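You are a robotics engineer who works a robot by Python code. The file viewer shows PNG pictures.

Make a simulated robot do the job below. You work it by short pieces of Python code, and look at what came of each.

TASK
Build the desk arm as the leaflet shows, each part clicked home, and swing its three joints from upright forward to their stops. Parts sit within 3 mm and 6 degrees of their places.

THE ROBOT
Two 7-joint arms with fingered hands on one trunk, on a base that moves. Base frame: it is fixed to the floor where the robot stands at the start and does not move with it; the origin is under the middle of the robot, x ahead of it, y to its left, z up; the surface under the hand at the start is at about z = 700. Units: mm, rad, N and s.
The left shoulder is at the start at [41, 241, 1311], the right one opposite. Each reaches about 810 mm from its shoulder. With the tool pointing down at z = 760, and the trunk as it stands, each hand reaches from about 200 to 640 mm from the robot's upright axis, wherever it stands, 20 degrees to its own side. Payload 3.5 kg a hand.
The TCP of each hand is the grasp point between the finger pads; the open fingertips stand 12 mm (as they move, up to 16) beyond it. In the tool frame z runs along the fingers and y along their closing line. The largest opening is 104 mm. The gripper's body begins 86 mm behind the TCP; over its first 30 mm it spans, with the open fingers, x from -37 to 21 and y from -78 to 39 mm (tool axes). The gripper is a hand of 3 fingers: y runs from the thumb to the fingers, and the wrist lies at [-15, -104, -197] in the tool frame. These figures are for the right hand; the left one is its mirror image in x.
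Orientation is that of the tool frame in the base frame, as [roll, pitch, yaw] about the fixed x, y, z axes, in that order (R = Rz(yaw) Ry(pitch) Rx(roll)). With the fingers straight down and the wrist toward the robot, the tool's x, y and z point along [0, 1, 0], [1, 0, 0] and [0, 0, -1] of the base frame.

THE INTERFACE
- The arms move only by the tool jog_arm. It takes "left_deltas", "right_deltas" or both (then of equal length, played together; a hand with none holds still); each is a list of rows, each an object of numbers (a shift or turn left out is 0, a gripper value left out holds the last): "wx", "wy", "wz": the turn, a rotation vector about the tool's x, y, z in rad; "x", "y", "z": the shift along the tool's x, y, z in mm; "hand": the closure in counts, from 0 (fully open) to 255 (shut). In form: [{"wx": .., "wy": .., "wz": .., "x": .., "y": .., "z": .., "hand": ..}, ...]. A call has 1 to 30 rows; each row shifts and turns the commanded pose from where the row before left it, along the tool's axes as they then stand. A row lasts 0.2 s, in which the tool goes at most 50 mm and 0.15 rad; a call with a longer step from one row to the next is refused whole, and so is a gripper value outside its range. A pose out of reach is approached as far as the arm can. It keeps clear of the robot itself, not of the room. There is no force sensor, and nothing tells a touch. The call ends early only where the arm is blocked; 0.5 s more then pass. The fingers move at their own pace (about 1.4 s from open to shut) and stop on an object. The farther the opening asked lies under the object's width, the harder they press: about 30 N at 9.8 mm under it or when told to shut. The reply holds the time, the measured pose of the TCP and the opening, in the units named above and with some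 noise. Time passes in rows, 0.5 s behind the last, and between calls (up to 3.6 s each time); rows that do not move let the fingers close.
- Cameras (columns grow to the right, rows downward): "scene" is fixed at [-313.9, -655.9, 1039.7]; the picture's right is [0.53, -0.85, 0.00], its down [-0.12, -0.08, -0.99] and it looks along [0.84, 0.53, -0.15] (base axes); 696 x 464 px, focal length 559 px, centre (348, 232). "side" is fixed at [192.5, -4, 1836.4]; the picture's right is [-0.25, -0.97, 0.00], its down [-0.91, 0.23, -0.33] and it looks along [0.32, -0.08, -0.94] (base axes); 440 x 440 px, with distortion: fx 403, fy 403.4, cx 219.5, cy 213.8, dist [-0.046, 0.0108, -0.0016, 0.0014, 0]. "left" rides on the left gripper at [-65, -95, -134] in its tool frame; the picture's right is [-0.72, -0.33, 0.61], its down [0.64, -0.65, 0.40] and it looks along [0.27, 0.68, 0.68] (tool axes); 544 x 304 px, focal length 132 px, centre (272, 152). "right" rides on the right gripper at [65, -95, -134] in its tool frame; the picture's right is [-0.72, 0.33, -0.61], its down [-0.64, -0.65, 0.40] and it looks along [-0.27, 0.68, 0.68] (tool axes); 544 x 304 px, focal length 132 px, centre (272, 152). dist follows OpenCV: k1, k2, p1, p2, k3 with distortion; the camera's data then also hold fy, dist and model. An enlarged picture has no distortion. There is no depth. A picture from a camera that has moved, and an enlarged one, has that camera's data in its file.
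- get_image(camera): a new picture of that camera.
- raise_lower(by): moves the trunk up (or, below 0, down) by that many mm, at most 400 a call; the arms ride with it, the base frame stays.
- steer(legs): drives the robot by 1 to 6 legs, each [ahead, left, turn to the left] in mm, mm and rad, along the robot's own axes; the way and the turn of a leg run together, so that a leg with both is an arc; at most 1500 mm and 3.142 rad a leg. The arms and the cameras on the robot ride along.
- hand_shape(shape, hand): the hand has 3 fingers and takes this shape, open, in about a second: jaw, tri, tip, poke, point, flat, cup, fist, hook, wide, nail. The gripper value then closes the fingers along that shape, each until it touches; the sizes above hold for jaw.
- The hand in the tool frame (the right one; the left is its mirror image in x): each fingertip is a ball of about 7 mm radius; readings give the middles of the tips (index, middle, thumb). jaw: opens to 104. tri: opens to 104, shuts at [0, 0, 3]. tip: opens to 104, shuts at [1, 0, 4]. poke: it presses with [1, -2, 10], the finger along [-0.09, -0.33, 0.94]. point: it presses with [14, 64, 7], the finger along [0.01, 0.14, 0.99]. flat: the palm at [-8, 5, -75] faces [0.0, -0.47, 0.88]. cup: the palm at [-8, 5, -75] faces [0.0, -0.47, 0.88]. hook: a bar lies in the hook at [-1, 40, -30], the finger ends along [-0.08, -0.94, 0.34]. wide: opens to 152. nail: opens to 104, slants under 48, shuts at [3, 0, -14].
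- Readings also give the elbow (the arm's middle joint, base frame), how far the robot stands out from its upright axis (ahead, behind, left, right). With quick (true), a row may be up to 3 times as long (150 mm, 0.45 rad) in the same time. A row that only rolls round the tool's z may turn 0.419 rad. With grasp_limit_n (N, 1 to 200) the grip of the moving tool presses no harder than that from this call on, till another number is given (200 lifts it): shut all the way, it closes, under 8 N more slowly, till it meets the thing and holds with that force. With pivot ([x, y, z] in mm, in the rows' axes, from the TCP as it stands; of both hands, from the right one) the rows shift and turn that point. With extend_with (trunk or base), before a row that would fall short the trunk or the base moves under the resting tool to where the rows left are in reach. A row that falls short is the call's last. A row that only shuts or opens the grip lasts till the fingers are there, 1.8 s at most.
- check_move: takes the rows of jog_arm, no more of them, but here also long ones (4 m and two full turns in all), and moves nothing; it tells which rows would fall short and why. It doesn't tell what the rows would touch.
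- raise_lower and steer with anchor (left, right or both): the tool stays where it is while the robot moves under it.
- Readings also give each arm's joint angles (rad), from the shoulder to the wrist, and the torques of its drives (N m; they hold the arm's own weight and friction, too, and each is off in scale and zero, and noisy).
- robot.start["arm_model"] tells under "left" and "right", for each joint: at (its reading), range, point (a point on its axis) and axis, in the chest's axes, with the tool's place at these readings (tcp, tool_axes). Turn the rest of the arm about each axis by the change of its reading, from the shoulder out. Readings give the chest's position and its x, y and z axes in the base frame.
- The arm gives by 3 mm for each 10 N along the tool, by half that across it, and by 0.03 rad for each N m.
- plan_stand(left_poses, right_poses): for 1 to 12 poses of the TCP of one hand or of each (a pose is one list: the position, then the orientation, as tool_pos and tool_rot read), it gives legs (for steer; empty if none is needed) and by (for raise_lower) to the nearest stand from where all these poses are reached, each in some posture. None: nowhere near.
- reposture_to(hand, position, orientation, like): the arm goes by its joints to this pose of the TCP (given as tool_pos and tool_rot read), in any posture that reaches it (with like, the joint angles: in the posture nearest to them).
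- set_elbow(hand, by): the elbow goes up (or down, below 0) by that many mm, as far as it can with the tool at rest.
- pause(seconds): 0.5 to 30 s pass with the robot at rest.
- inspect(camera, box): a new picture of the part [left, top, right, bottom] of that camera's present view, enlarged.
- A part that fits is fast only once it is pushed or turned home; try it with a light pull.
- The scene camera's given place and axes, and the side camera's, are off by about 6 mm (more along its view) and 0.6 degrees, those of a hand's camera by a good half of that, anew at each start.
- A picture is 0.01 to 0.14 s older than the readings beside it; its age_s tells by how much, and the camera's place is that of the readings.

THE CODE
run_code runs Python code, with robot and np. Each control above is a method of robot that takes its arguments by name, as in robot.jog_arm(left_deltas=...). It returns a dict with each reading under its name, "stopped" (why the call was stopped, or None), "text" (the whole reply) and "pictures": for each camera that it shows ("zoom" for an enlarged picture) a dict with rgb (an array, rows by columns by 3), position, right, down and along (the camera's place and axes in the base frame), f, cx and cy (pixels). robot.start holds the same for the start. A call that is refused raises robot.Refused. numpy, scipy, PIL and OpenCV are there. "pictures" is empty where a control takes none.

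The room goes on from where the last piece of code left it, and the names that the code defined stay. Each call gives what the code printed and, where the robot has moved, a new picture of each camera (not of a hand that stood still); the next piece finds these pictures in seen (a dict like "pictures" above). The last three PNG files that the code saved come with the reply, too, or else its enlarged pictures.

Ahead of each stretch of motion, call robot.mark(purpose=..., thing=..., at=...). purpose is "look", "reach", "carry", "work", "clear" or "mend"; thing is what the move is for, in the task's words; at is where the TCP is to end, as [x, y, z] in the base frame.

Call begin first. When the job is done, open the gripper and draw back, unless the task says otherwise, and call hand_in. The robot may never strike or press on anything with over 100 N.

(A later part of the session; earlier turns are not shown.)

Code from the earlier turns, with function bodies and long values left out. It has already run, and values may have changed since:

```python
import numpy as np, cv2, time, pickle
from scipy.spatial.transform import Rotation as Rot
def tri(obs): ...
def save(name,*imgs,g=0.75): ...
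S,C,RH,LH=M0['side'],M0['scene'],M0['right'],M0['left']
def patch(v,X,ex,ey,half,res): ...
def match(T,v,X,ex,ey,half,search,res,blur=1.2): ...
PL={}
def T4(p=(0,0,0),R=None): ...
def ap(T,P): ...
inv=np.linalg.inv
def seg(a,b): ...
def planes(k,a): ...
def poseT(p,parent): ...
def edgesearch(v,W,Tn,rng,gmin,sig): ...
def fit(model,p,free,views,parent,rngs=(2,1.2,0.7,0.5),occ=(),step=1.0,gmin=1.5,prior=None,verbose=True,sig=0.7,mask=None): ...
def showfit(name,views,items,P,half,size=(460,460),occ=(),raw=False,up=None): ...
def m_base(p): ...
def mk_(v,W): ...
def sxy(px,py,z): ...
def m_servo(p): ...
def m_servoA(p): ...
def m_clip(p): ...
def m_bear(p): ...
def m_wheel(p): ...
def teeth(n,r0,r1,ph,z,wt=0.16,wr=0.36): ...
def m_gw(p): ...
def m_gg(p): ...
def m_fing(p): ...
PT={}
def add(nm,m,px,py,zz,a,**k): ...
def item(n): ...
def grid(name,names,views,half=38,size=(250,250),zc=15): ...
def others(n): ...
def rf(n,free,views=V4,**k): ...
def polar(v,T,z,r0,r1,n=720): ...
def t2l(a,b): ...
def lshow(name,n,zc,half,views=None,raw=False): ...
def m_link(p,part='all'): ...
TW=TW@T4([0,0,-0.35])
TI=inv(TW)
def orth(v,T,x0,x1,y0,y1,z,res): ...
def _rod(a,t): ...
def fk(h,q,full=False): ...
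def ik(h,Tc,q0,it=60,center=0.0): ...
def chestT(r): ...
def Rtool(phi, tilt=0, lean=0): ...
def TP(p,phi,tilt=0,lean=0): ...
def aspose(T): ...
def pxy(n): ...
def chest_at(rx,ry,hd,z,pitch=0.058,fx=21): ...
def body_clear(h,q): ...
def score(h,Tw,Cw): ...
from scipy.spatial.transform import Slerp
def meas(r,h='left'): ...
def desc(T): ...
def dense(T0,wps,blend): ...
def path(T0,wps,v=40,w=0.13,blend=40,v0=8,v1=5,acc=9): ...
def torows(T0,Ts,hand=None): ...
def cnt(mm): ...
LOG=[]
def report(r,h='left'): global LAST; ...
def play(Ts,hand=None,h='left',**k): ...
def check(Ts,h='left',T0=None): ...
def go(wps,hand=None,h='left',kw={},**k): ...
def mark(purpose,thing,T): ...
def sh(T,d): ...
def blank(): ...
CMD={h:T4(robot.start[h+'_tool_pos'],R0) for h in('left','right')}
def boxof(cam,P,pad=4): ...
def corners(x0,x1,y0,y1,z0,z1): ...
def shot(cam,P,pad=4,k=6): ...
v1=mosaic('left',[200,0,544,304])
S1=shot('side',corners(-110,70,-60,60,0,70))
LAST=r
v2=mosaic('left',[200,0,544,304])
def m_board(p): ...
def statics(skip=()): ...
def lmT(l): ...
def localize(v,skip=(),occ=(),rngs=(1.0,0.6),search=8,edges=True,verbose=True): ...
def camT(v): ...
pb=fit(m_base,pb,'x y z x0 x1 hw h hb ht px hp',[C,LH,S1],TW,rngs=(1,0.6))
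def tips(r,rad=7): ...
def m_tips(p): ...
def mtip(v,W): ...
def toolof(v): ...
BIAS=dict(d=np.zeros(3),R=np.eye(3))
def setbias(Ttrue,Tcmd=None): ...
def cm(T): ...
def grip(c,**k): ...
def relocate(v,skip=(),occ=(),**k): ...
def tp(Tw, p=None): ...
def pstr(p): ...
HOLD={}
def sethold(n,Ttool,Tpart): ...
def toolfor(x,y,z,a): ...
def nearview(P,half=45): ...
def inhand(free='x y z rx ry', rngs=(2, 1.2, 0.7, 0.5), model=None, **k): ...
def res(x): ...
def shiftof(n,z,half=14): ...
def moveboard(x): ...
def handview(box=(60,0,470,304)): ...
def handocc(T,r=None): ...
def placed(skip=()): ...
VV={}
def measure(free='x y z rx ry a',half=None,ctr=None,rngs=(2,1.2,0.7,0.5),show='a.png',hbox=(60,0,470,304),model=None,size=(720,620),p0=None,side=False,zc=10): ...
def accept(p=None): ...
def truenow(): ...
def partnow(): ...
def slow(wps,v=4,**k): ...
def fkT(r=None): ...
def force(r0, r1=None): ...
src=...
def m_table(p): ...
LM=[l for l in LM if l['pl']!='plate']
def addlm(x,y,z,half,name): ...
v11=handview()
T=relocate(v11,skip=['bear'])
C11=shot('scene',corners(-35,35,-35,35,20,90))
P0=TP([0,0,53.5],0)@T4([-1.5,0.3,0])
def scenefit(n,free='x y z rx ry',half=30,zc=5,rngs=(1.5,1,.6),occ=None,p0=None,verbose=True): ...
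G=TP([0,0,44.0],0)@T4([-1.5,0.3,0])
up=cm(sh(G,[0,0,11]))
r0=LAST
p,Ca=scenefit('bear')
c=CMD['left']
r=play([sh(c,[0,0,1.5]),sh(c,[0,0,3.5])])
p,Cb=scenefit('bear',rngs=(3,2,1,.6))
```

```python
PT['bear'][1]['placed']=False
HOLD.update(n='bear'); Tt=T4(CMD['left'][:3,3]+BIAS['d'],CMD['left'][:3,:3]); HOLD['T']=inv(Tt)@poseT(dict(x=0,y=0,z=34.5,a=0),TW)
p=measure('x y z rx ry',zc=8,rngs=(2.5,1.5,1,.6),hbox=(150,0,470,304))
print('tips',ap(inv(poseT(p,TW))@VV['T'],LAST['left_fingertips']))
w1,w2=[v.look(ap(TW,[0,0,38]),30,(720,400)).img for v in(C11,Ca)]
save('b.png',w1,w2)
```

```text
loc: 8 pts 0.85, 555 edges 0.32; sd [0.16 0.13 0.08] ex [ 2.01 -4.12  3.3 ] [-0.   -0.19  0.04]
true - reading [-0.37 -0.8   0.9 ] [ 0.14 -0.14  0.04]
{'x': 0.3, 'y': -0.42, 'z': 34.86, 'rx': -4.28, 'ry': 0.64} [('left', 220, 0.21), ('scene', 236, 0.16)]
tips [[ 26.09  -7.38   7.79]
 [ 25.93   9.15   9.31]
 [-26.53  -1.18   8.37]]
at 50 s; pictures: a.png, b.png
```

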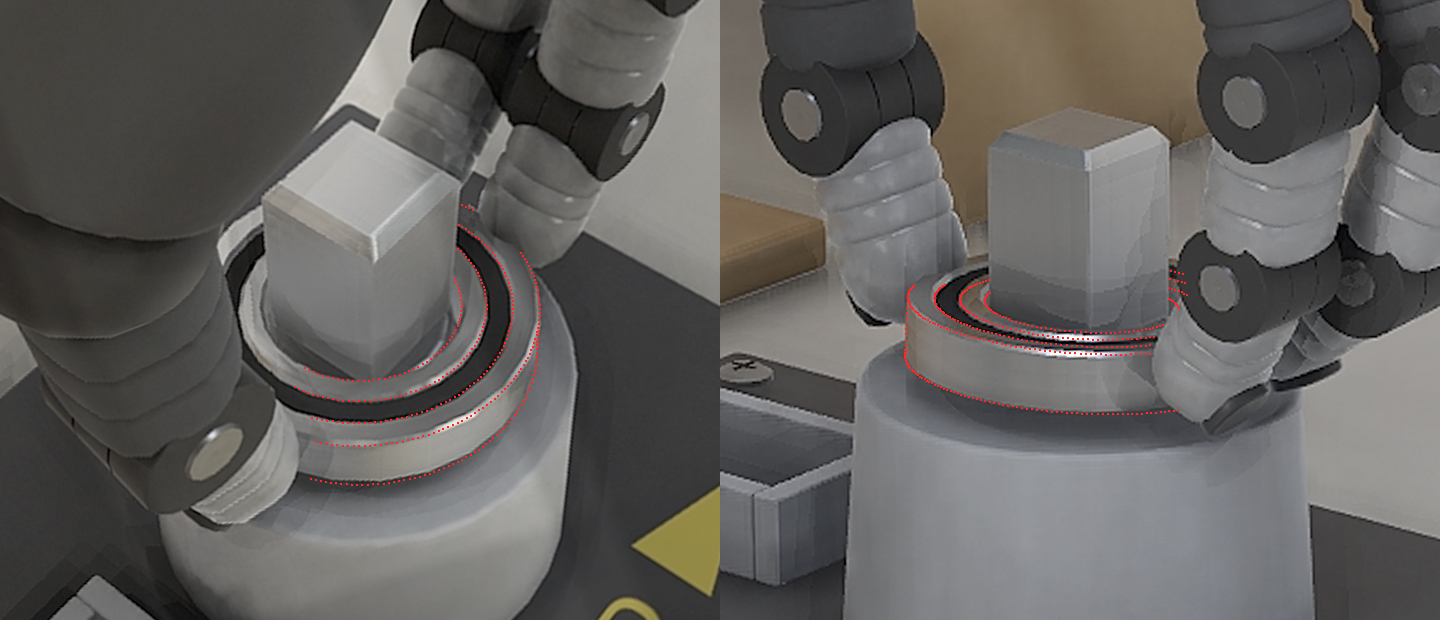

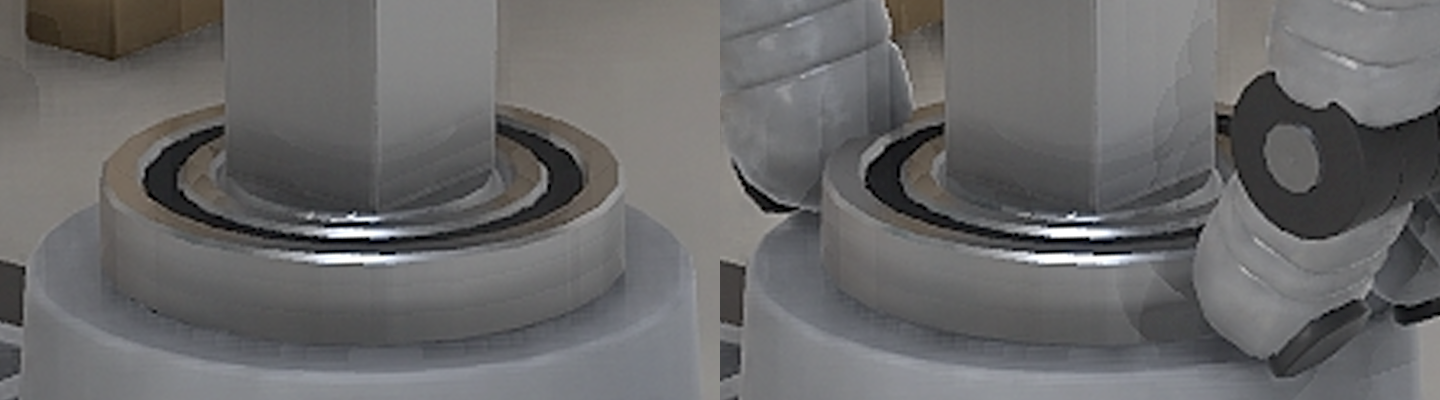

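```python
_=fit(m_base,pb,'x y a',[VV['C']],TW,occ=[handocc(VV['T']),(m_bear(p),poseT(p,TW))],rngs=(1,.6),prior=dict(x=1,y=1,a=1))
accept(); a0=p['a']; r0=LAST
mark('mend','bearing: lift it clear and press it home again',toolfor(0,0,46,a0))
slow([toolfor(0,0,38,a0),toolfor(0,0,47,a0)],v=4); print(force(r0))
p=measure('x y z rx ry',zc=3,rngs=(2.5,1.5,1,.6),hbox=(150,0,470,304))
print('tips',ap(inv(poseT(p,TW))@VV['T'],LAST['left_fingertips']))
```

```text
{'x': -0.04, 'y': 0.17, 'a': 0.01} [('scene', 1231, 0.1)]
moved in hand [ 0.34 -0.74  1.16] [-4.36  0.7   0.  ]
true [ 0.26 -1.2  46.7 ] phi 0.45 lean -0.23 tilt 0.31 bias [-1.29 -1.7  -0.53] [ 0.09 -0.04  0.28]
t 51.3 [ 0.82 -0.87 59.3 ] phi 0.12 lean -0.83 tilt 4.18 | off [-0.29 -0.91  0.02] [-0.31  0.02 -0.01] | w 36.6 
[-0.97 -0.31  0.35]
loc: 9 pts 0.23, 574 edges 0.18; sd [0.15 0.13 0.07] ex [ 1.57 -4.18  2.45] [ 0.13 -0.04  0.11]
true - reading [-0.89 -1.09 -0.61] [ 0.08 -0.02  0.07]
{'x': 0.5, 'y': -0.41, 'z': 46.56, 'rx': -0.53, 'ry': -0.72} [('left', 246, 0.17), ('scene', 237, 0.15)]
tips [[ 25.8   -7.36   7.78]
 [ 25.66   9.16   9.37]
 [-26.82  -1.18   9.08]]
at 51 s; pictures: scene, left, side, a.png
```

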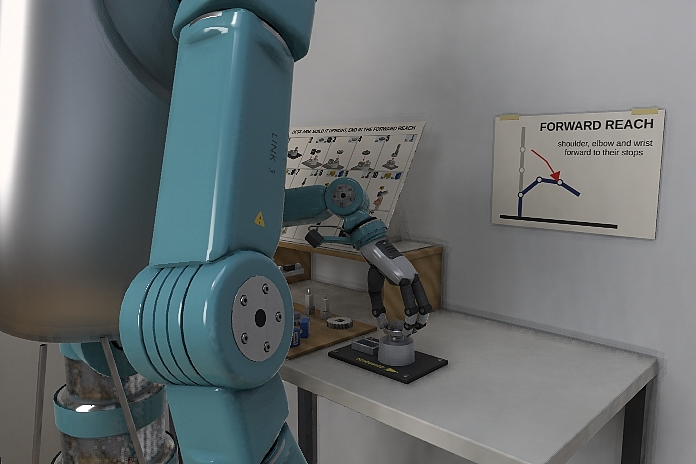

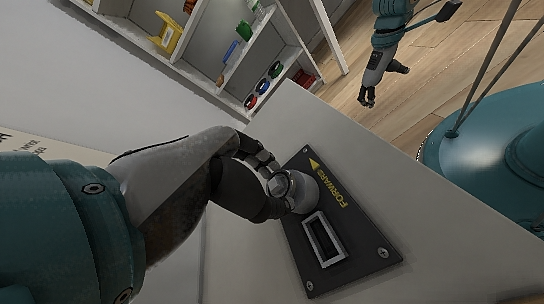

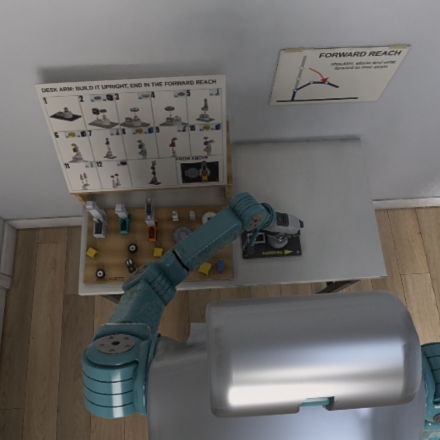

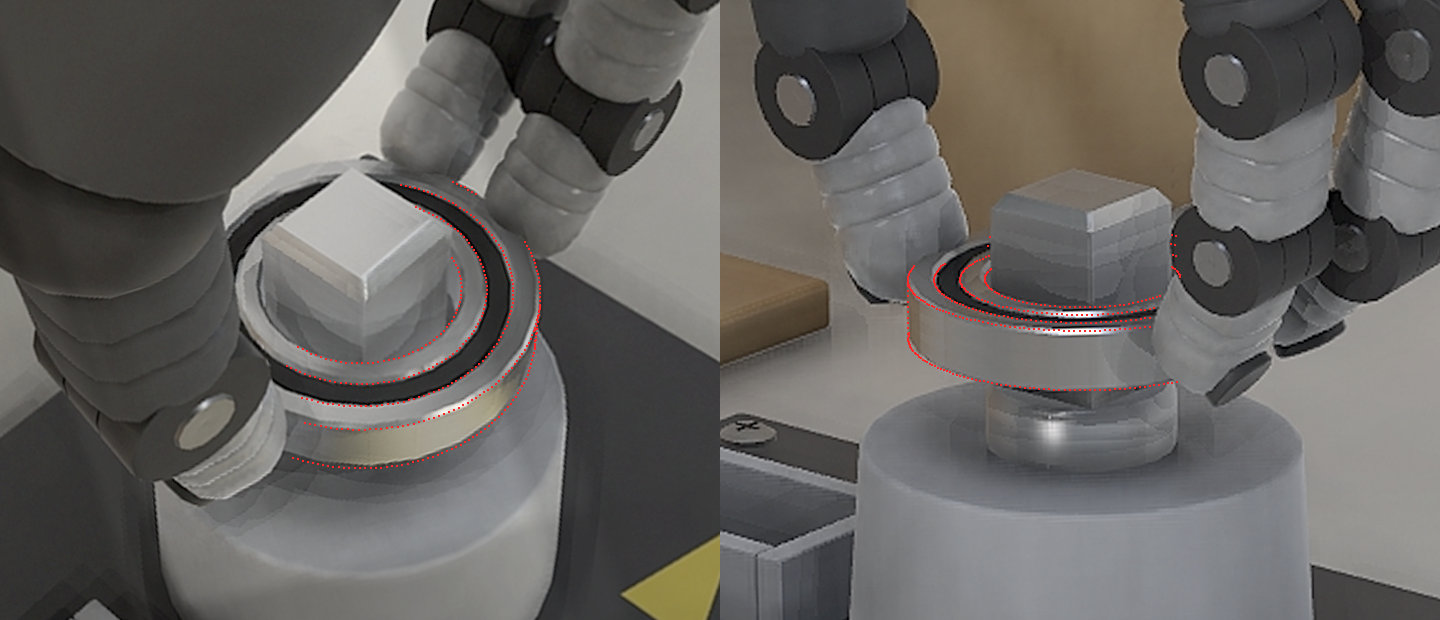

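```python
accept(); a0=p['a']
def zfit(p0,half=30,zc=5,free='z rx ry',rngs=(1.5,1,.6),m=None):
    n=HOLD['n']; m=m or PT[n][0]; c=ap(TI,ap(poseT(p0,TW),[0,0,zc])); Cv=shot('scene',corners(c[0]-half*.7,c[0]+half*.7,c[1]-half*.7,c[1]+half*.7,c[2]-half,c[2]+half),1)
    Tt=T4(CMD['left'][:3,3]+BIAS['d'],CMD['left'][:3,:3])
    p=fit(m,p0,free,[Cv],TW,occ=placed([n])+[handocc(poseT(p0,TW)@inv(HOLD['T']))],rngs=rngs); return p,Cv
mark('work','press the bearing home',toolfor(0,0,32.3,a0))
slow([toolfor(0,0,44,a0),toolfor(0,0,35,a0)],v=3); r0=LAST; q=dict(p,x=0,y=0,rx=0,ry=0)
IM=[]
q,Cv=zfit(dict(q,z=35)); IM.append(Cv)
for z in(31.5,29,26):
    slow([toolfor(0,0,z,a0)]); print(z,'F',force(r0),LAST['left_fingertips']); q,Cv=zfit(dict(q,z=32.8)); IM.append(Cv)
save('a.png',np.vstack([np.hstack([v.look(ap(TW,[0,0,38]),38,(640,320)).img for v in IM[i:i+2]]) for i in(0,2)]))
```

```text
moved in hand [ 0.4  -0.04 -0.36] [-0.21 -0.76 -0.  ]
true [-0.07 -1.97 58.69] phi 0.19 lean -0.86 tilt 4.27 bias [-1.18 -2.   -0.59] [-0.23 -0.    0.06]
t 52.7 [-0.07  0.08 45.8 ] phi 0.22 lean -0.15 tilt 4.87 | off [-0.83 -0.26 -1.9 ] [-0.15 -0.01  0.1 ] | w 36.6 
{'z': 34.47, 'rx': -2.73, 'ry': -0.33} [('scene', 230, 0.13)]
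t 53.8 [ 0.27 -0.67 43.7 ] phi 0.10 lean -0.26 tilt 4.93 | off [-0.49 -1.   -0.5 ] [-0.1  -0.12 -0.03] | w 36.6 
31.5 F [-1.62 -0.98 -2.12] [[-6.1, 26.2, 3.9], [10.5, 26.1, 3.7], [0.3, -26.4, 3.0]]
{'z': 32.56, 'rx': -1.95, 'ry': 0.39} [('scene', 232, 0.2)]
t 54.3 [ 0.41 -0.85 43.4 ] phi 0.42 lean -0.49 tilt 4.93 | off [-0.35 -1.18  1.7 ] [-0.1  -0.35  0.3 ] | w 36.7 
29 F [-1.32 -1.18 -5.72] [[-6.1, 26.2, 3.9], [10.5, 26.1, 3.7], [0.3, -26.4, 3.0]]
{'z': 32.2, 'rx': -1.84, 'ry': -0.6} [('scene', 227, 0.14)]
t 54.8 [ 0.65  0.01 42.6 ] phi 0.28 lean -0.78 tilt 5.04 | off [-0.11 -0.32  3.9 ] [ 0.02 -0.63  0.16] | w 36.7 
26 F [  1.77   0.33 -12.77] [[-6.1, 26.2, 3.9], [10.5, 26.1, 3.7], [0.3, -26.4, 3.0]]
{'z': 32.26, 'rx': -1.7, 'ry': -0.6} [('scene', 233, 0.17)]
at 55 s; pictures: scene, left, side, a.png
```

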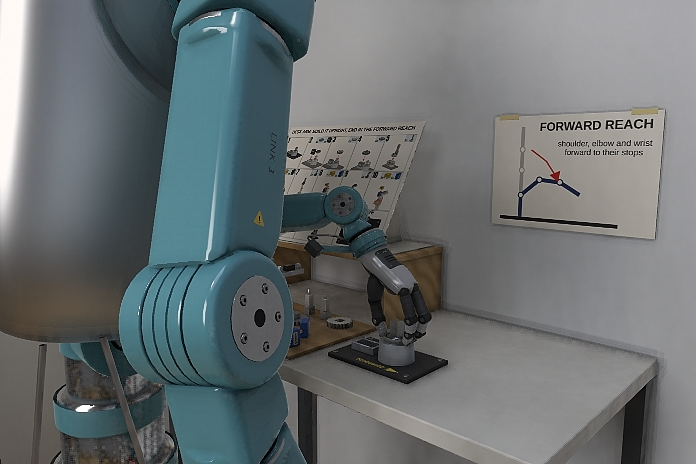

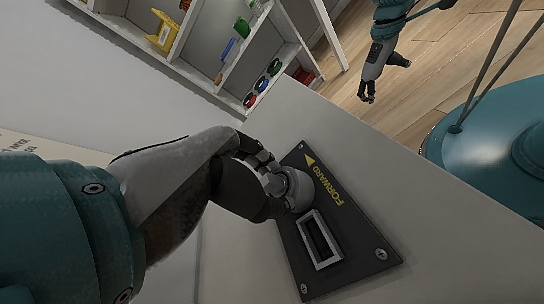

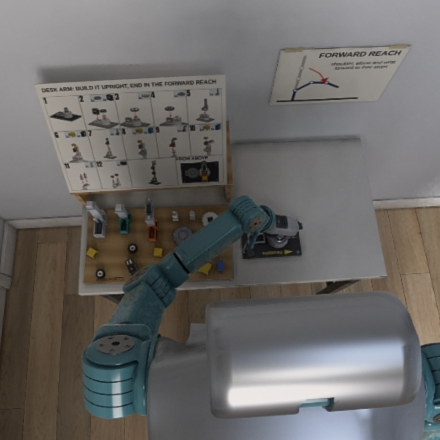

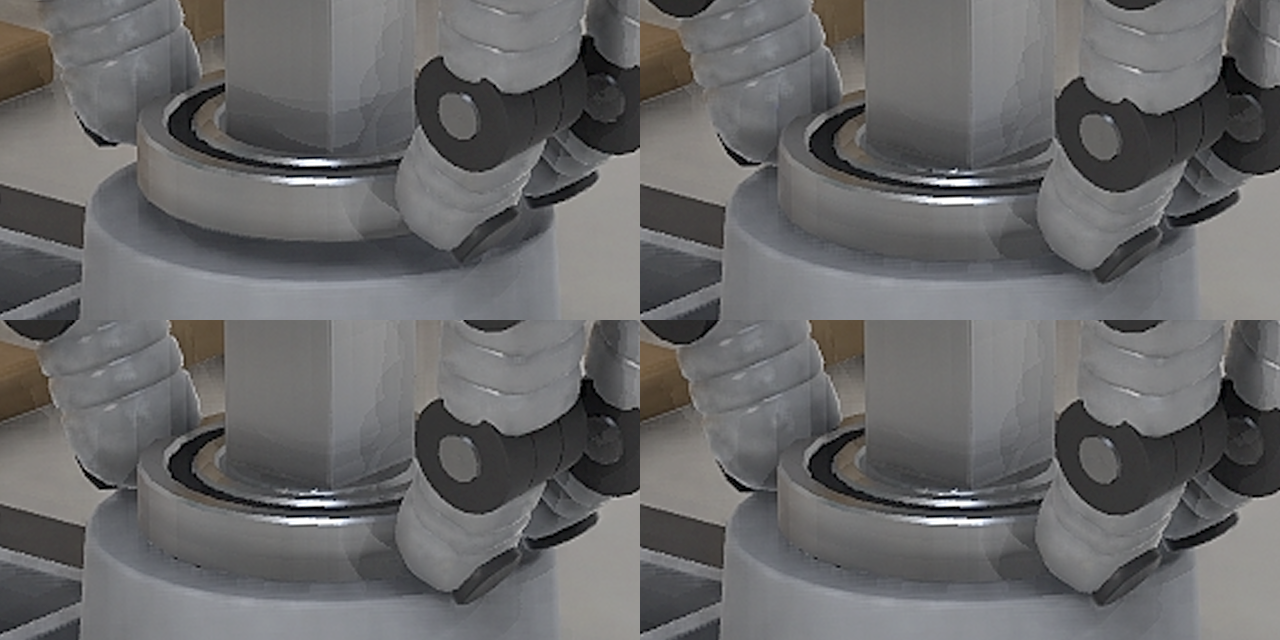

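```python
def imshift(va,vb,P,half=6):
    # shift of the patch at P between two scene pictures, mm (right, up)
    p_,R=va.pose(); a=np.asarray(P,float)-p_; a/=np.linalg.norm(a); ex=np.cross(a,[0,0,1.]); ex/=np.linalg.norm(ex); ey=np.cross(ex,a)
    m=match(patch(va,P,ex,ey,half,0.2),vb,P,ex,ey,half,4,0.2,blur=1.0)
    return (np.round(m[2],2),round(float(m[1]),2)) if m else None
Pb=ap(TW,[-5,-17,39])
print([imshift(C11,v,Pb,5) for v in [Ca]+IM])
slow([toolfor(0,0,23,a0)]); print('F',force(r0)); q,Cp=zfit(dict(q,z=32.4)); print(imshift(C11,Cp,Pb,5))
mark('work','try the bearing with a light pull',toolfor(0,0,34,a0))
slow([toolfor(0,0,34.0,a0)],v=4); print('F',force(r0)); q,Cq=zfit(dict(q,z=32.8)); print(imshift(C11,Cq,Pb,5))
save('a.png',np.hstack([v.look(ap(TW,[0,0,38]),38,(640,320)).img for v in (Cp,Cq)]))
```

```text
[(array([0.16, 0.13]), 0.96), (array([-0.02,  2.43]), 0.93), (array([0.15, 0.18]), 0.96), (array([ 0.02, -0.  ]), 0.96), (array([ 0.04, -0.02]), 0.96)]
t 55.4 [ 1.14  0.1  42.4 ] phi 0.22 lean -0.83 tilt 4.99 | off [ 0.38 -0.23  6.7 ] [-0.04 -0.69  0.1 ] | w 37.1 
F [  2.39   2.22 -17.79]
{'z': 32.1, 'rx': -2.14, 'ry': -0.25} [('scene', 218, 0.18)]
(array([ 0.15, -0.06]), 0.95)
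t 57.3 [-1.21 -1.46 46.4 ] phi 0.22 lean -0.15 tilt 4.70 | off [-1.97 -1.79 -0.3 ] [-0.33 -0.01  0.1 ] | w 37.1 
F [-1.94  0.22  0.91]
{'z': 33.07, 'rx': -1.95, 'ry': -0.71} [('scene', 227, 0.17)]
(array([-0.54,  1.12]), 0.93)
at 57 s; pictures: scene, side, a.png
```

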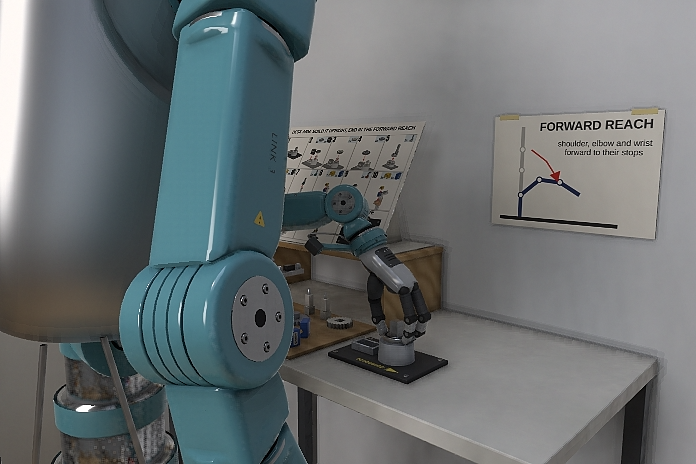

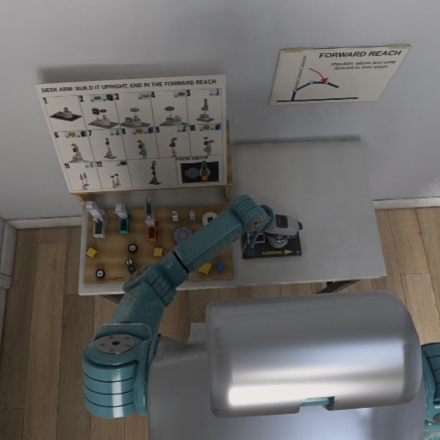

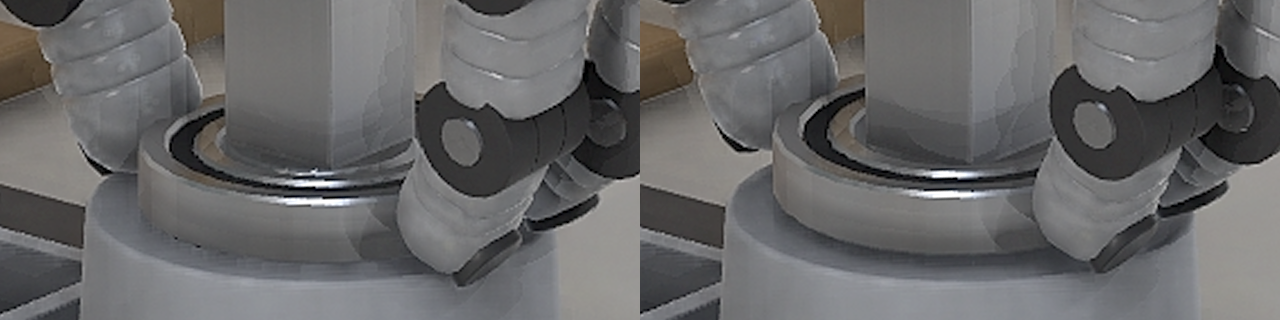

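```python
mark('clear','bearing',sh(CMD['left'],[0,0,45]))
c=cm(toolfor(0,0,31.0,a0))
r=play([sh(c,[0,0,1]),c,sh(c,[0,0,.02]),sh(c,[0,0,.04])],hand={2:cnt(52)},grasp_limit_n=30)
PT['bear'][1].update(x=0,y=0,z=32.4,rx=0,ry=0,placed=True)
def side_refit(n,free='x y a',views=None,**k):
    c=pxy(n); Sv=shot('side',corners(c[0]-35,c[0]+35,c[1]-35,c[1]+35,0,60),1); rf(n,free,views=[Sv]+(views or []),**k); return Sv
PT['sA'][1].update(w=39.3,d=19.3,h=38); side_refit('sA',rngs=(1.2,.8,.6))
def gpose(n,z,dphi,off=(0,0),tx=1.5,ty=0.3,tilt=0):
    p=PT[n][1]; c=ap(poseT(p,np.eye(4)),[off[0],off[1],z]); return TP(c,p['a']+dphi,tilt)@T4([-tx,ty,0])
G=gpose('sA',30,90); print(desc(G))
mark('reach','servo for the base',G)
r=go([sh(c,[0,0,50]),cm(TP([-200,-60,120],10)),cm(sh(G,[15,0,70])),cm(sh(G,[0,0,26]))],hand={7:cnt(36)},blend=[25,80,35],v=48)
v=handview((130,0,470,304)); T=relocate(v); setbias(T); rf('sA','x y a',views=[v],rngs=(1,.6))
showfit('a.png',[v],[item('sA'),(tips(LAST),T)],ap(item('sA')[1],[0,0,35]),50,(600,500));
```

```text
t 59.0 [-0.26 -1.08 42.2 ] phi 0.22 lean -0.15 tilt 4.70 | off [-1.02 -1.41 -1.54] [-0.33 -0.01  0.1 ] | w 52.1 
sA {'x': -417.49, 'y': -66.71, 'a': -66.67} [('side', 292, 0.27)]
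[-416.62  -67.97   30.  ] phi 23.33 lean 0.00 tilt 0.00
t 62.7 [-415.4   -65.63   54.6 ] phi 23.27 lean -0.15 tilt 0.06 | off [ 0.04  0.34 -1.99] [-0.12 -0.12  0.  ] | w 35.5 
loc: 35 pts 0.10, 2529 edges 0.22; sd [0.05 0.05 0.03] ex [ 2.39 -4.23  2.3 ] [ 0.13  0.14 -0.05]
true - reading [-0.93 -2.33  1.7 ] [-0.1   0.01  0.03]
true [-416.33  -67.96   56.3 ] phi 23.30 lean -0.10 tilt -0.03 bias [-0.89 -1.99 -0.29] [-0.22 -0.11  0.04]
sA {'x': -417.67, 'y': -66.69, 'a': -66.39} [('left', 263, 0.15)]
at 63 s; pictures: scene, left, side, a.png
```

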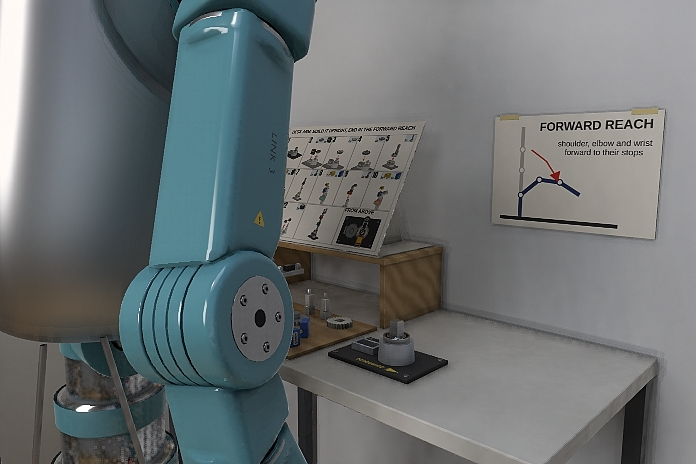

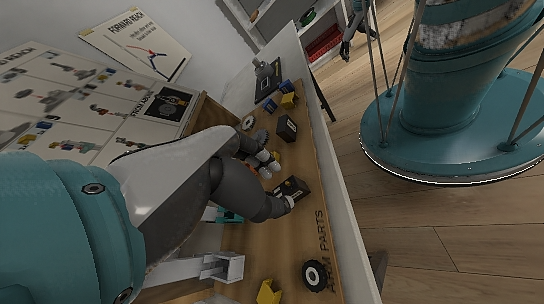

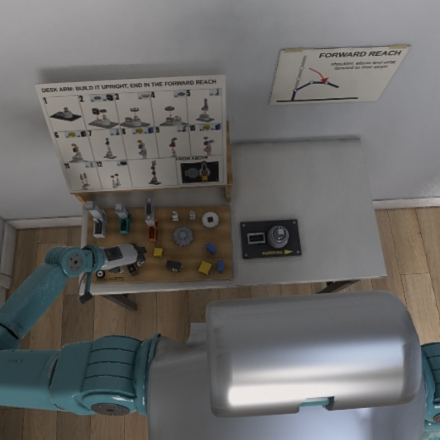

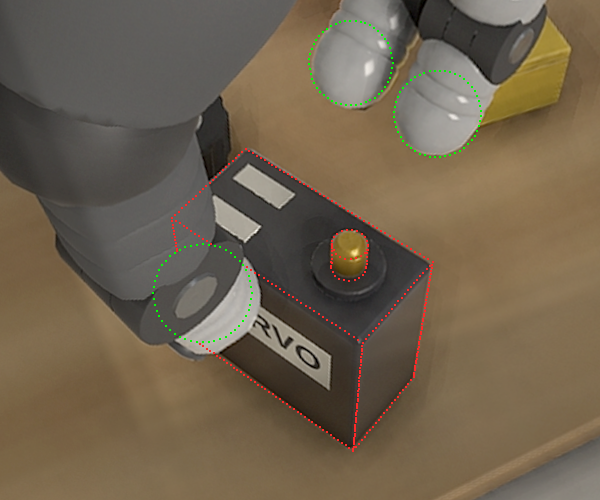

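```python
lib = r'''
def truecmd(T=None):
    T=CMD['left'] if T is None else T
    return T4(T[:3,3]+BIAS['d'],BIAS['R']@T[:3,:3])
def take(n,G,force_n=25,v=10):
    go([cm(G)],v=v,v0=5,v1=2,acc=4)
    r=grip(255,grasp_limit_n=force_n); print(r['left_fingertips'])
    sethold(n,truecmd(),item(n)[1]); return r
def carry(H,zup=70,yway=-55,v=45):
    c=TI@truecmd(); h=TI@H; zc=max(c[2,3]+zup,h[2,3]+25)
    Rm=Slerp([0,1],Rot.from_matrix([c[:3,:3],h[:3,:3]]))
    w1=TW@T4([c[0,3],c[1,3],c[2,3]+zup],c[:3,:3])
    w2=TW@T4([h[0,3]-70,(h[1,3]+yway)/2,zc+5],Rm(0.9).as_matrix())
    return go([cm(w1),cm(w2),cm(sh(H,[0,0,16])),cm(H)],blend=[zup*0.45,60,12],v=v,v0=7,v1=3,acc=8)
'''
open('lib11.py','w').write(lib); exec(lib)
G=gpose('sA',30,90)
take('sA',G)
H=toolfor(-62.5,0,16,0); print(desc(H))
mark('carry','servo into the base pocket',toolfor(-62.5,0,0.3,0))
carry(H,zup=70)
p=measure(zc=18,hbox=(130,0,470,304))
```

```text
t 63.9 [-417.09  -66.36   30.5 ] phi 23.27 lean -0.21 tilt 0.11 | off [-1.19 -0.41  0.21] [-0.03 -0.25 -0.3 ] | w 35.5 
t 65.2 [-417.57  -66.55   30.3 ] phi 23.15 lean -0.15 tilt 0.11 | off [-1.66 -0.6   0.01] [-0.05 -0.2  -0.42] | w 15.7 
[[-6.4, 13.9, 3.9], [11.4, 14.3, 4.2], [-1.2, -15.3, 2.5]]
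in tool [ 1.5 -0.3 30. ]
[-61.    0.3  46. ] phi 90.00 lean 0.00 tilt -0.00
t 69.3 [-61.5    2.49  45.2 ] phi 89.67 lean -0.15 tilt 0.40 | off [-1.39  0.2  -1.09] [-0.07  0.29 -0.29] | w 13.3 
loc: 9 pts 0.18, 1747 edges 0.26; sd [0.07 0.09 0.07] ex [ 0.21 -1.24  0.96] [ 0.15 -0.08  0.07]
true - reading [-0.42 -1.78  1.12] [ 0.12 -0.07  0.  ]
{'x': -61.39, 'y': -0.41, 'z': 16.16, 'rx': 0.5, 'ry': 0.23, 'a': 0.33} [('left', 200, 0.09), ('scene', 219, 0.13)]
at 69 s; pictures: scene, left, side, a.png
```

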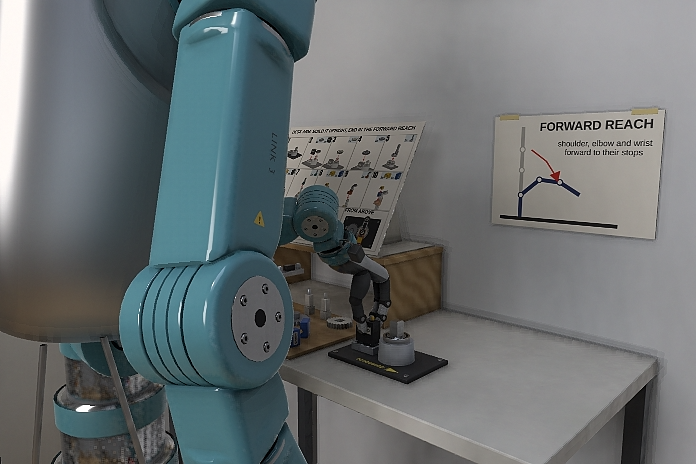

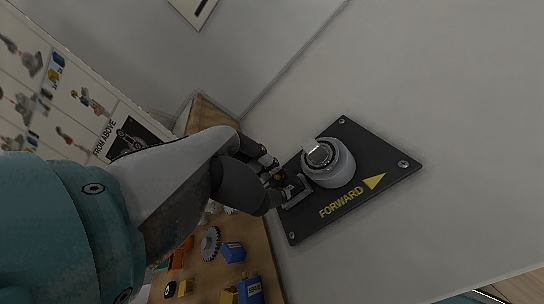

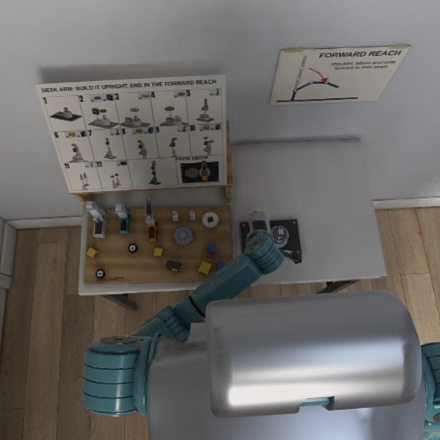

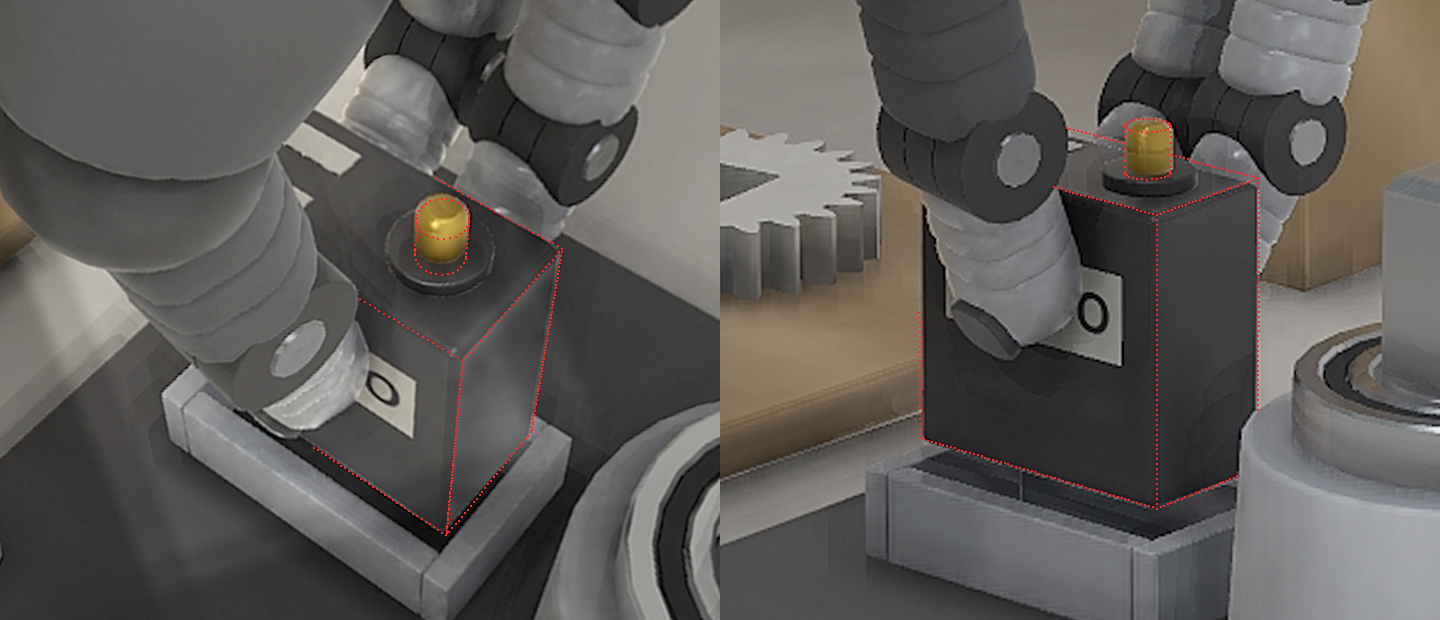

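```python
accept(); X0,Y0=-62.5,0
slow([toolfor(X0,Y0,13.5,0),toolfor(X0,Y0,4,0)],v=3,blend=1); r0=LAST
q,Cv=zfit(dict(p,x=X0,y=Y0,z=4,rx=0,ry=0,a=0),zc=20,half=36,free='z',rngs=(3,2,1,.6)); IM=[Cv]
if q['z']<5.5:
    mark('work','press the servo home',toolfor(X0,Y0,0.3,0))
    Ps=ap(TW,[-52.5,0,42])
    for z in(-0.5,-2.5,-5,-8):
        slow([toolfor(X0,Y0,z,0)]); print(z,'F',force(r0),LAST['left_fingertips']); q,Cv=zfit(dict(q,z=1),zc=20,half=36,free='z',rngs=(2,1,.6)); IM.append(Cv); print(imshift(IM[1],Cv,Ps,5))
save('a.png',np.hstack([v.look(ap(TW,[X0,0,24]),34,(480,480)).img for v in (IM[0],IM[min(1,len(IM)-1)],IM[-1])]))
```

```text
moved in hand [ 2.21 -0.96 -0.15] [ 0.23 -0.1   0.65]
true [-61.92   0.71  46.32] phi 89.67 lean -0.27 tilt 0.34 bias [-1.81 -1.57  0.03] [ 0.05  0.23 -0.29]
t 70.7 [-62.23   2.05  33.8 ] phi 89.73 lean 0.21 tilt 0.00 | off [-0.89 -0.92 -0.32] [0.07 0.13 0.1 ] | w 13.3 
{'z': 4.73} [('scene', 130, 0.21)]
t 71.5 [-62.99   2.31  29.8 ] phi 89.73 lean 0.09 tilt 0.00 | off [-1.65 -0.66  0.18] [0.19 0.13 0.1 ] | w 13.4 
-0.5 F [ 0.73  0.89 -2.45] [[-7.5, 13.1, 4.0], [11.4, 14.3, 4.2], [-1.4, -15.3, 3.2]]
{'z': 0.58} [('scene', 126, 0.23)]
(array([-0.01,  0.01]), 1.0)
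t 72.0 [-62.79   2.35  29.4 ] phi 89.73 lean 0.03 tilt 0.06 | off [-1.46 -0.62  1.78] [0.25 0.18 0.1 ] | w 13.7 
-2.5 F [ 1.4   1.49 -6.16] [[-7.5, 13.1, 4.0], [10.7, 14.3, 2.9], [-1.4, -15.3, 3.2]]
{'z': 0.37} [('scene', 136, 0.24)]
(array([-0.06, -0.16]), 0.99)
t 72.6 [-61.17   1.84  29.6 ] phi 89.73 lean -0.09 tilt -0.06 | off [ 0.17 -1.13  4.48] [0.37 0.07 0.1 ] | w 13.4 
-5 F [ 2.19  2.58 -9.82] [[-7.5, 13.1, 4.0], [10.7, 14.3, 2.9], [-0.5, -14.9, 2.7]]
{'z': 0.32} [('scene', 132, 0.17)]
(array([ 0.07, -0.21]), 0.99)
t 73.3 [-60.89   2.    29.3 ] phi 89.56 lean -0.09 tilt -0.11 | off [ 0.44 -0.97  7.18] [ 0.37  0.01 -0.07] | w 13.5 
-8 F [  1.18   1.29 -12.1 ] [[-7.5, 13.1, 4.0], [11.2, 12.8, 3.9], [-0.5, -14.9, 2.7]]
{'z': 0.34} [('scene', 124, 0.19)]
(array([ 0.39, -0.26]), 0.98)
at 73 s; pictures: scene, left, side, a.png
```

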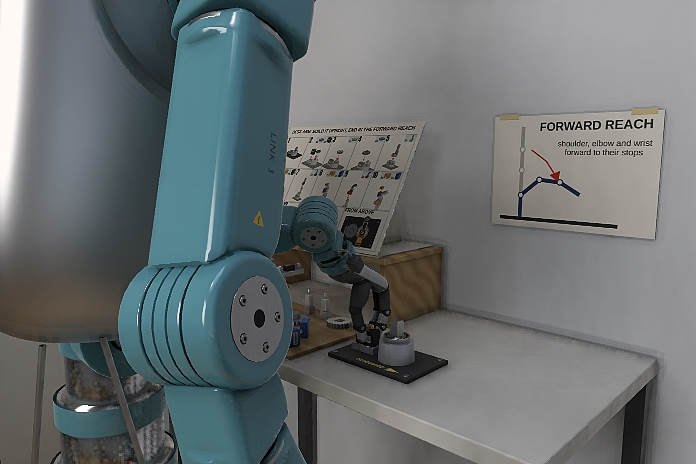

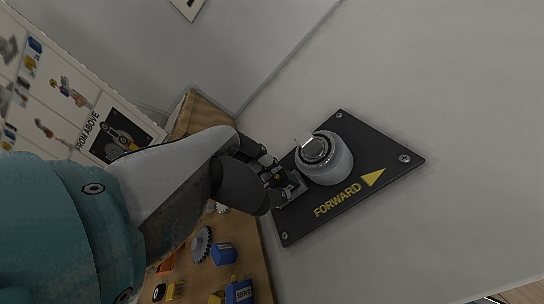

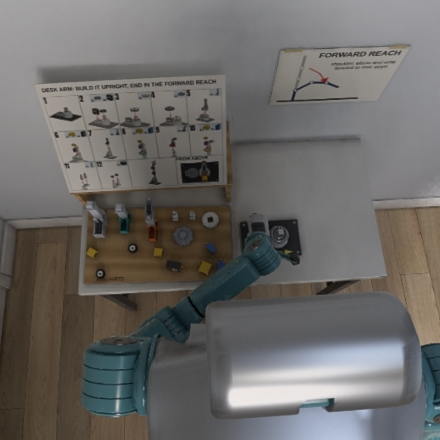

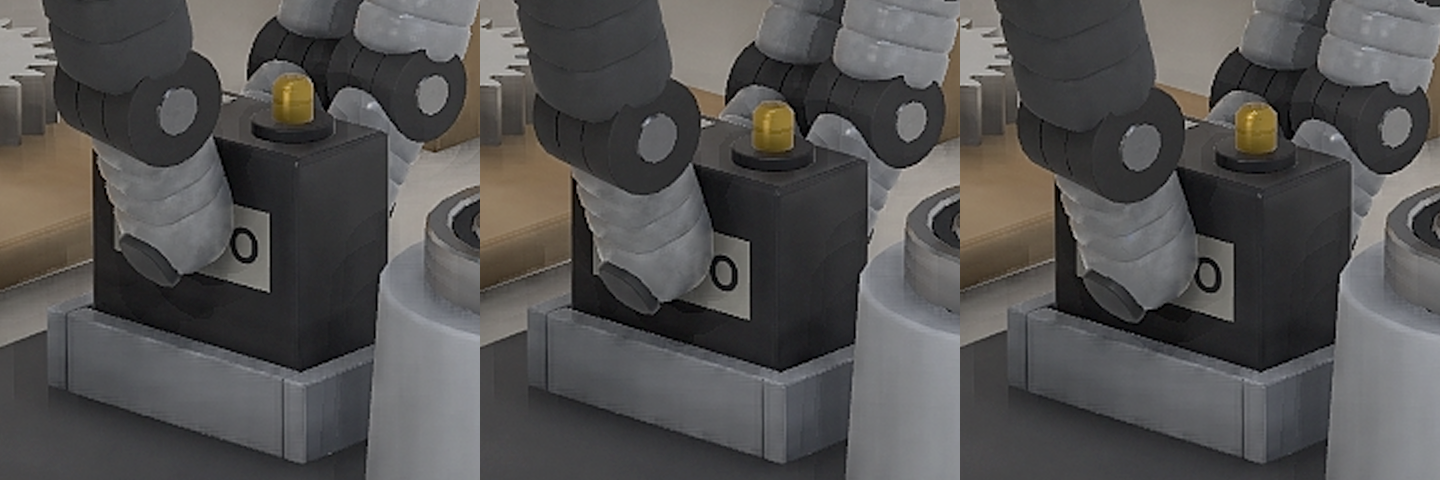

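```python
mark('work','try the servo with a light pull',toolfor(X0,Y0,1.5,0))
for z in(0,1.3):
    slow([toolfor(X0,Y0,z,0)],v=4); print(z,'F',force(r0)); q,Cv=zfit(dict(q,z=1),zc=20,half=36,free='z',rngs=(2,1,.6)); print(imshift(IM[1],Cv,Ps,5))
blank()
```

```text
t 74.1 [-61.47   2.9   29.8 ] phi 89.45 lean 0.26 tilt -0.06 | off [-0.14 -0.06 -0.32] [ 0.02  0.07 -0.19] | w 13.5 
0 F [-4.86 -2.86  2.4 ]
{'z': 0.48} [('scene', 127, 0.14)]
(array([ 0.09, -0.  ]), 0.88)
t 74.7 [-61.57   2.88  30.2 ] phi 89.45 lean 0.26 tilt 0.06 | off [-0.24 -0.08 -1.22] [ 0.02  0.18 -0.19] | w 13.5 
1.3 F [-1.94 -1.64  2.51]
{'z': 0.96} [('scene', 135, 0.24)]
(array([-0.11,  0.45]), 0.83)
at 75 s; pictures: scene, side, a.png
```

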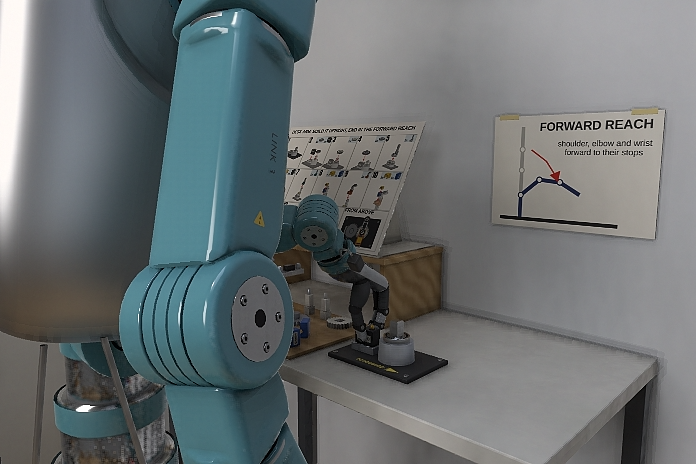

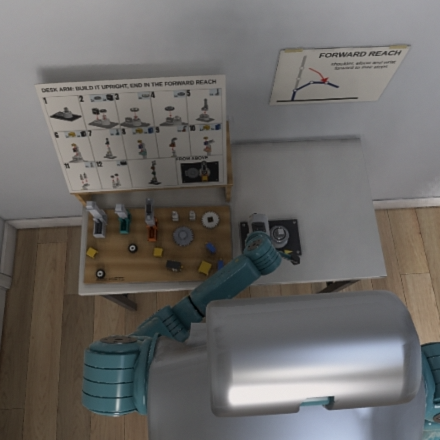

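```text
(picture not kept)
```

```python
for z in(3.2,):
    slow([toolfor(X0,Y0,z,0)],v=4); print(z,'F',force(r0)); q,Cv=zfit(dict(q,z=2),zc=20,half=36,free='z',rngs=(2,1,.6)); print(imshift(IM[1],Cv,Ps,5))
for i,(c_,r_) in enumerate(LOG[-9:]): print(ap(TI,c_[:3,3]),ap(TI,fkT(r_)[:3,3]),r_['left_joint torques'],r_['chest position'])
blank()
```

```text
t 75.1 [-61.     0.96  31.6 ] phi 89.45 lean 0.26 tilt 0.06 | off [ 0.33 -2.01 -1.72] [ 0.02  0.18 -0.19] | w 14.0 
3.2 F [-2.77 -0.07  3.29]
{'z': 2.14} [('scene', 139, 0.27)]
(array([-0.19,  1.72]), 0.82)
[-60.11   2.29  46.29] [-62.01   3.79  45.05] [5.8, -4.81, 0.13, 5.48, -0.41, 0.66, 0.06] [116.0, -76.4, 1202.7]
[-61.33   2.97  34.12] [-62.42   4.05  34.14] [5.49, -4.84, 0.13, 5.08, -0.47, 0.59, 0.1] [116.1, -76.4, 1202.7]
[-61.33   2.97  29.62] [-62.56   3.47  29.79] [5.14, -4.73, 0.11, 4.21, -0.45, 0.35, 0.09] [115.9, -76.4, 1202.7]
[-61.33   2.97  27.62] [-62.79   3.73  29.22] [4.02, -4.06, 0.05, 3.18, -0.17, 0.45, 0.1] [115.6, -76.2, 1202.7]
[-61.33   2.97  25.12] [-60.88   2.3   29.36] [3.34, -3.49, 0.0, 2.04, 0.16, 0.3, 0.1] [113.5, -76.9, 1202.8]
[-61.33   2.97  22.12] [-60.41   2.08  28.89] [2.14, -2.15, -0.69, 1.11, 0.72, -0.07, 0.07] [113.6, -76.8, 1202.7]
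[-61.33   2.97  30.12] [-61.72   2.15  28.51] [4.81, -3.19, 0.8, 4.93, -0.53, -0.44, 0.0] [115.2, -77.0, 1202.0]
[-61.33   2.97  31.42] [-61.27   2.84  29.76] [5.49, -4.69, 0.44, 5.51, -0.59, 0.21, 0.1] [115.2, -76.9, 1202.1]
[-61.33   2.97  33.32] [-61.13   2.79  31.55] [6.71, -4.18, 0.85, 5.69, -0.7, 0.12, 0.04] [115.1, -76.9, 1202.1]
at 75 s; pictures: scene, side, a.png
```

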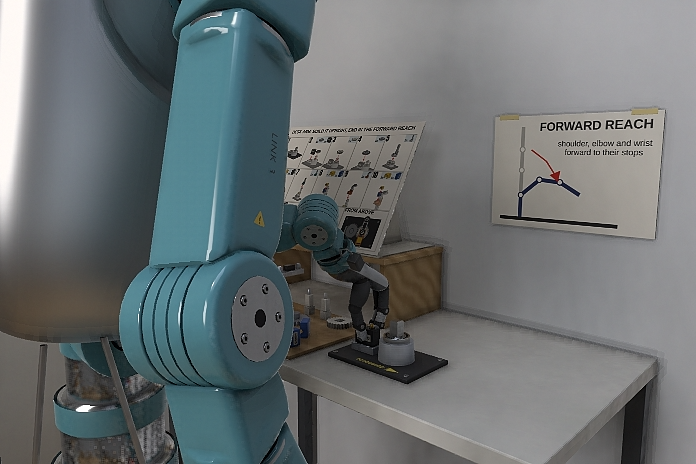

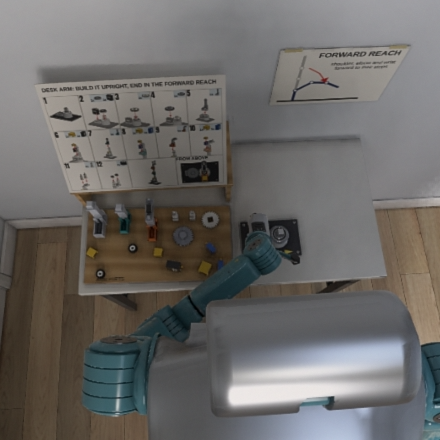

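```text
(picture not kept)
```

```python
mark('work','press the servo home',toolfor(X0,Y0,0.3,0))
for z in(-12,-18):
    r=slow([toolfor(X0,Y0,z,0)],v=5); F=force(r0); print(z,'F',F,LAST['left_fingertips']); q,Cv=zfit(dict(q,z=0.5),zc=20,half=36,free='z',rngs=(2,1,.6)); IM.append(Cv); print(imshift(IM[1],Cv,Ps,5))
    if r['stopped'] or F[2]<-28: break
save('a.png',np.hstack([v.look(ap(TW,[X0,0,24]),34,(480,480)).img for v in (IM[1],IM[-2],IM[-1])]))
```

```text
t 76.3 [-60.11   3.77  28.6 ] phi 89.68 lean -0.26 tilt -0.34 | off [ 1.22  0.8  10.48] [ 0.54 -0.22  0.04] | w 14.1 
-12 F [ -0.7   3.2 -15.5] [[-3.1, 13.4, 3.6], [10.9, 13.7, 2.9], [-0.4, -15.6, 2.2]]
{'z': 0.37} [('scene', 115, 0.13)]
(array([ 0.17, -0.1 ]), 0.81)
t 77.1 [-59.7    3.24  25.2 ] phi 89.56 lean -0.44 tilt -0.34 | off [ 1.63  0.27 13.08] [ 0.71 -0.22 -0.07] | w 14.1 
-18 F [  0.73   4.83 -22.83] [[-2.8, 11.8, 2.7], [10.9, 13.7, 2.9], [0.9, -15.9, 1.8]]
{'z': 0.48} [('scene', 119, 0.17)]
(array([ 0.24, -0.31]), 0.85)
at 77 s; pictures: scene, left, side, a.png
```

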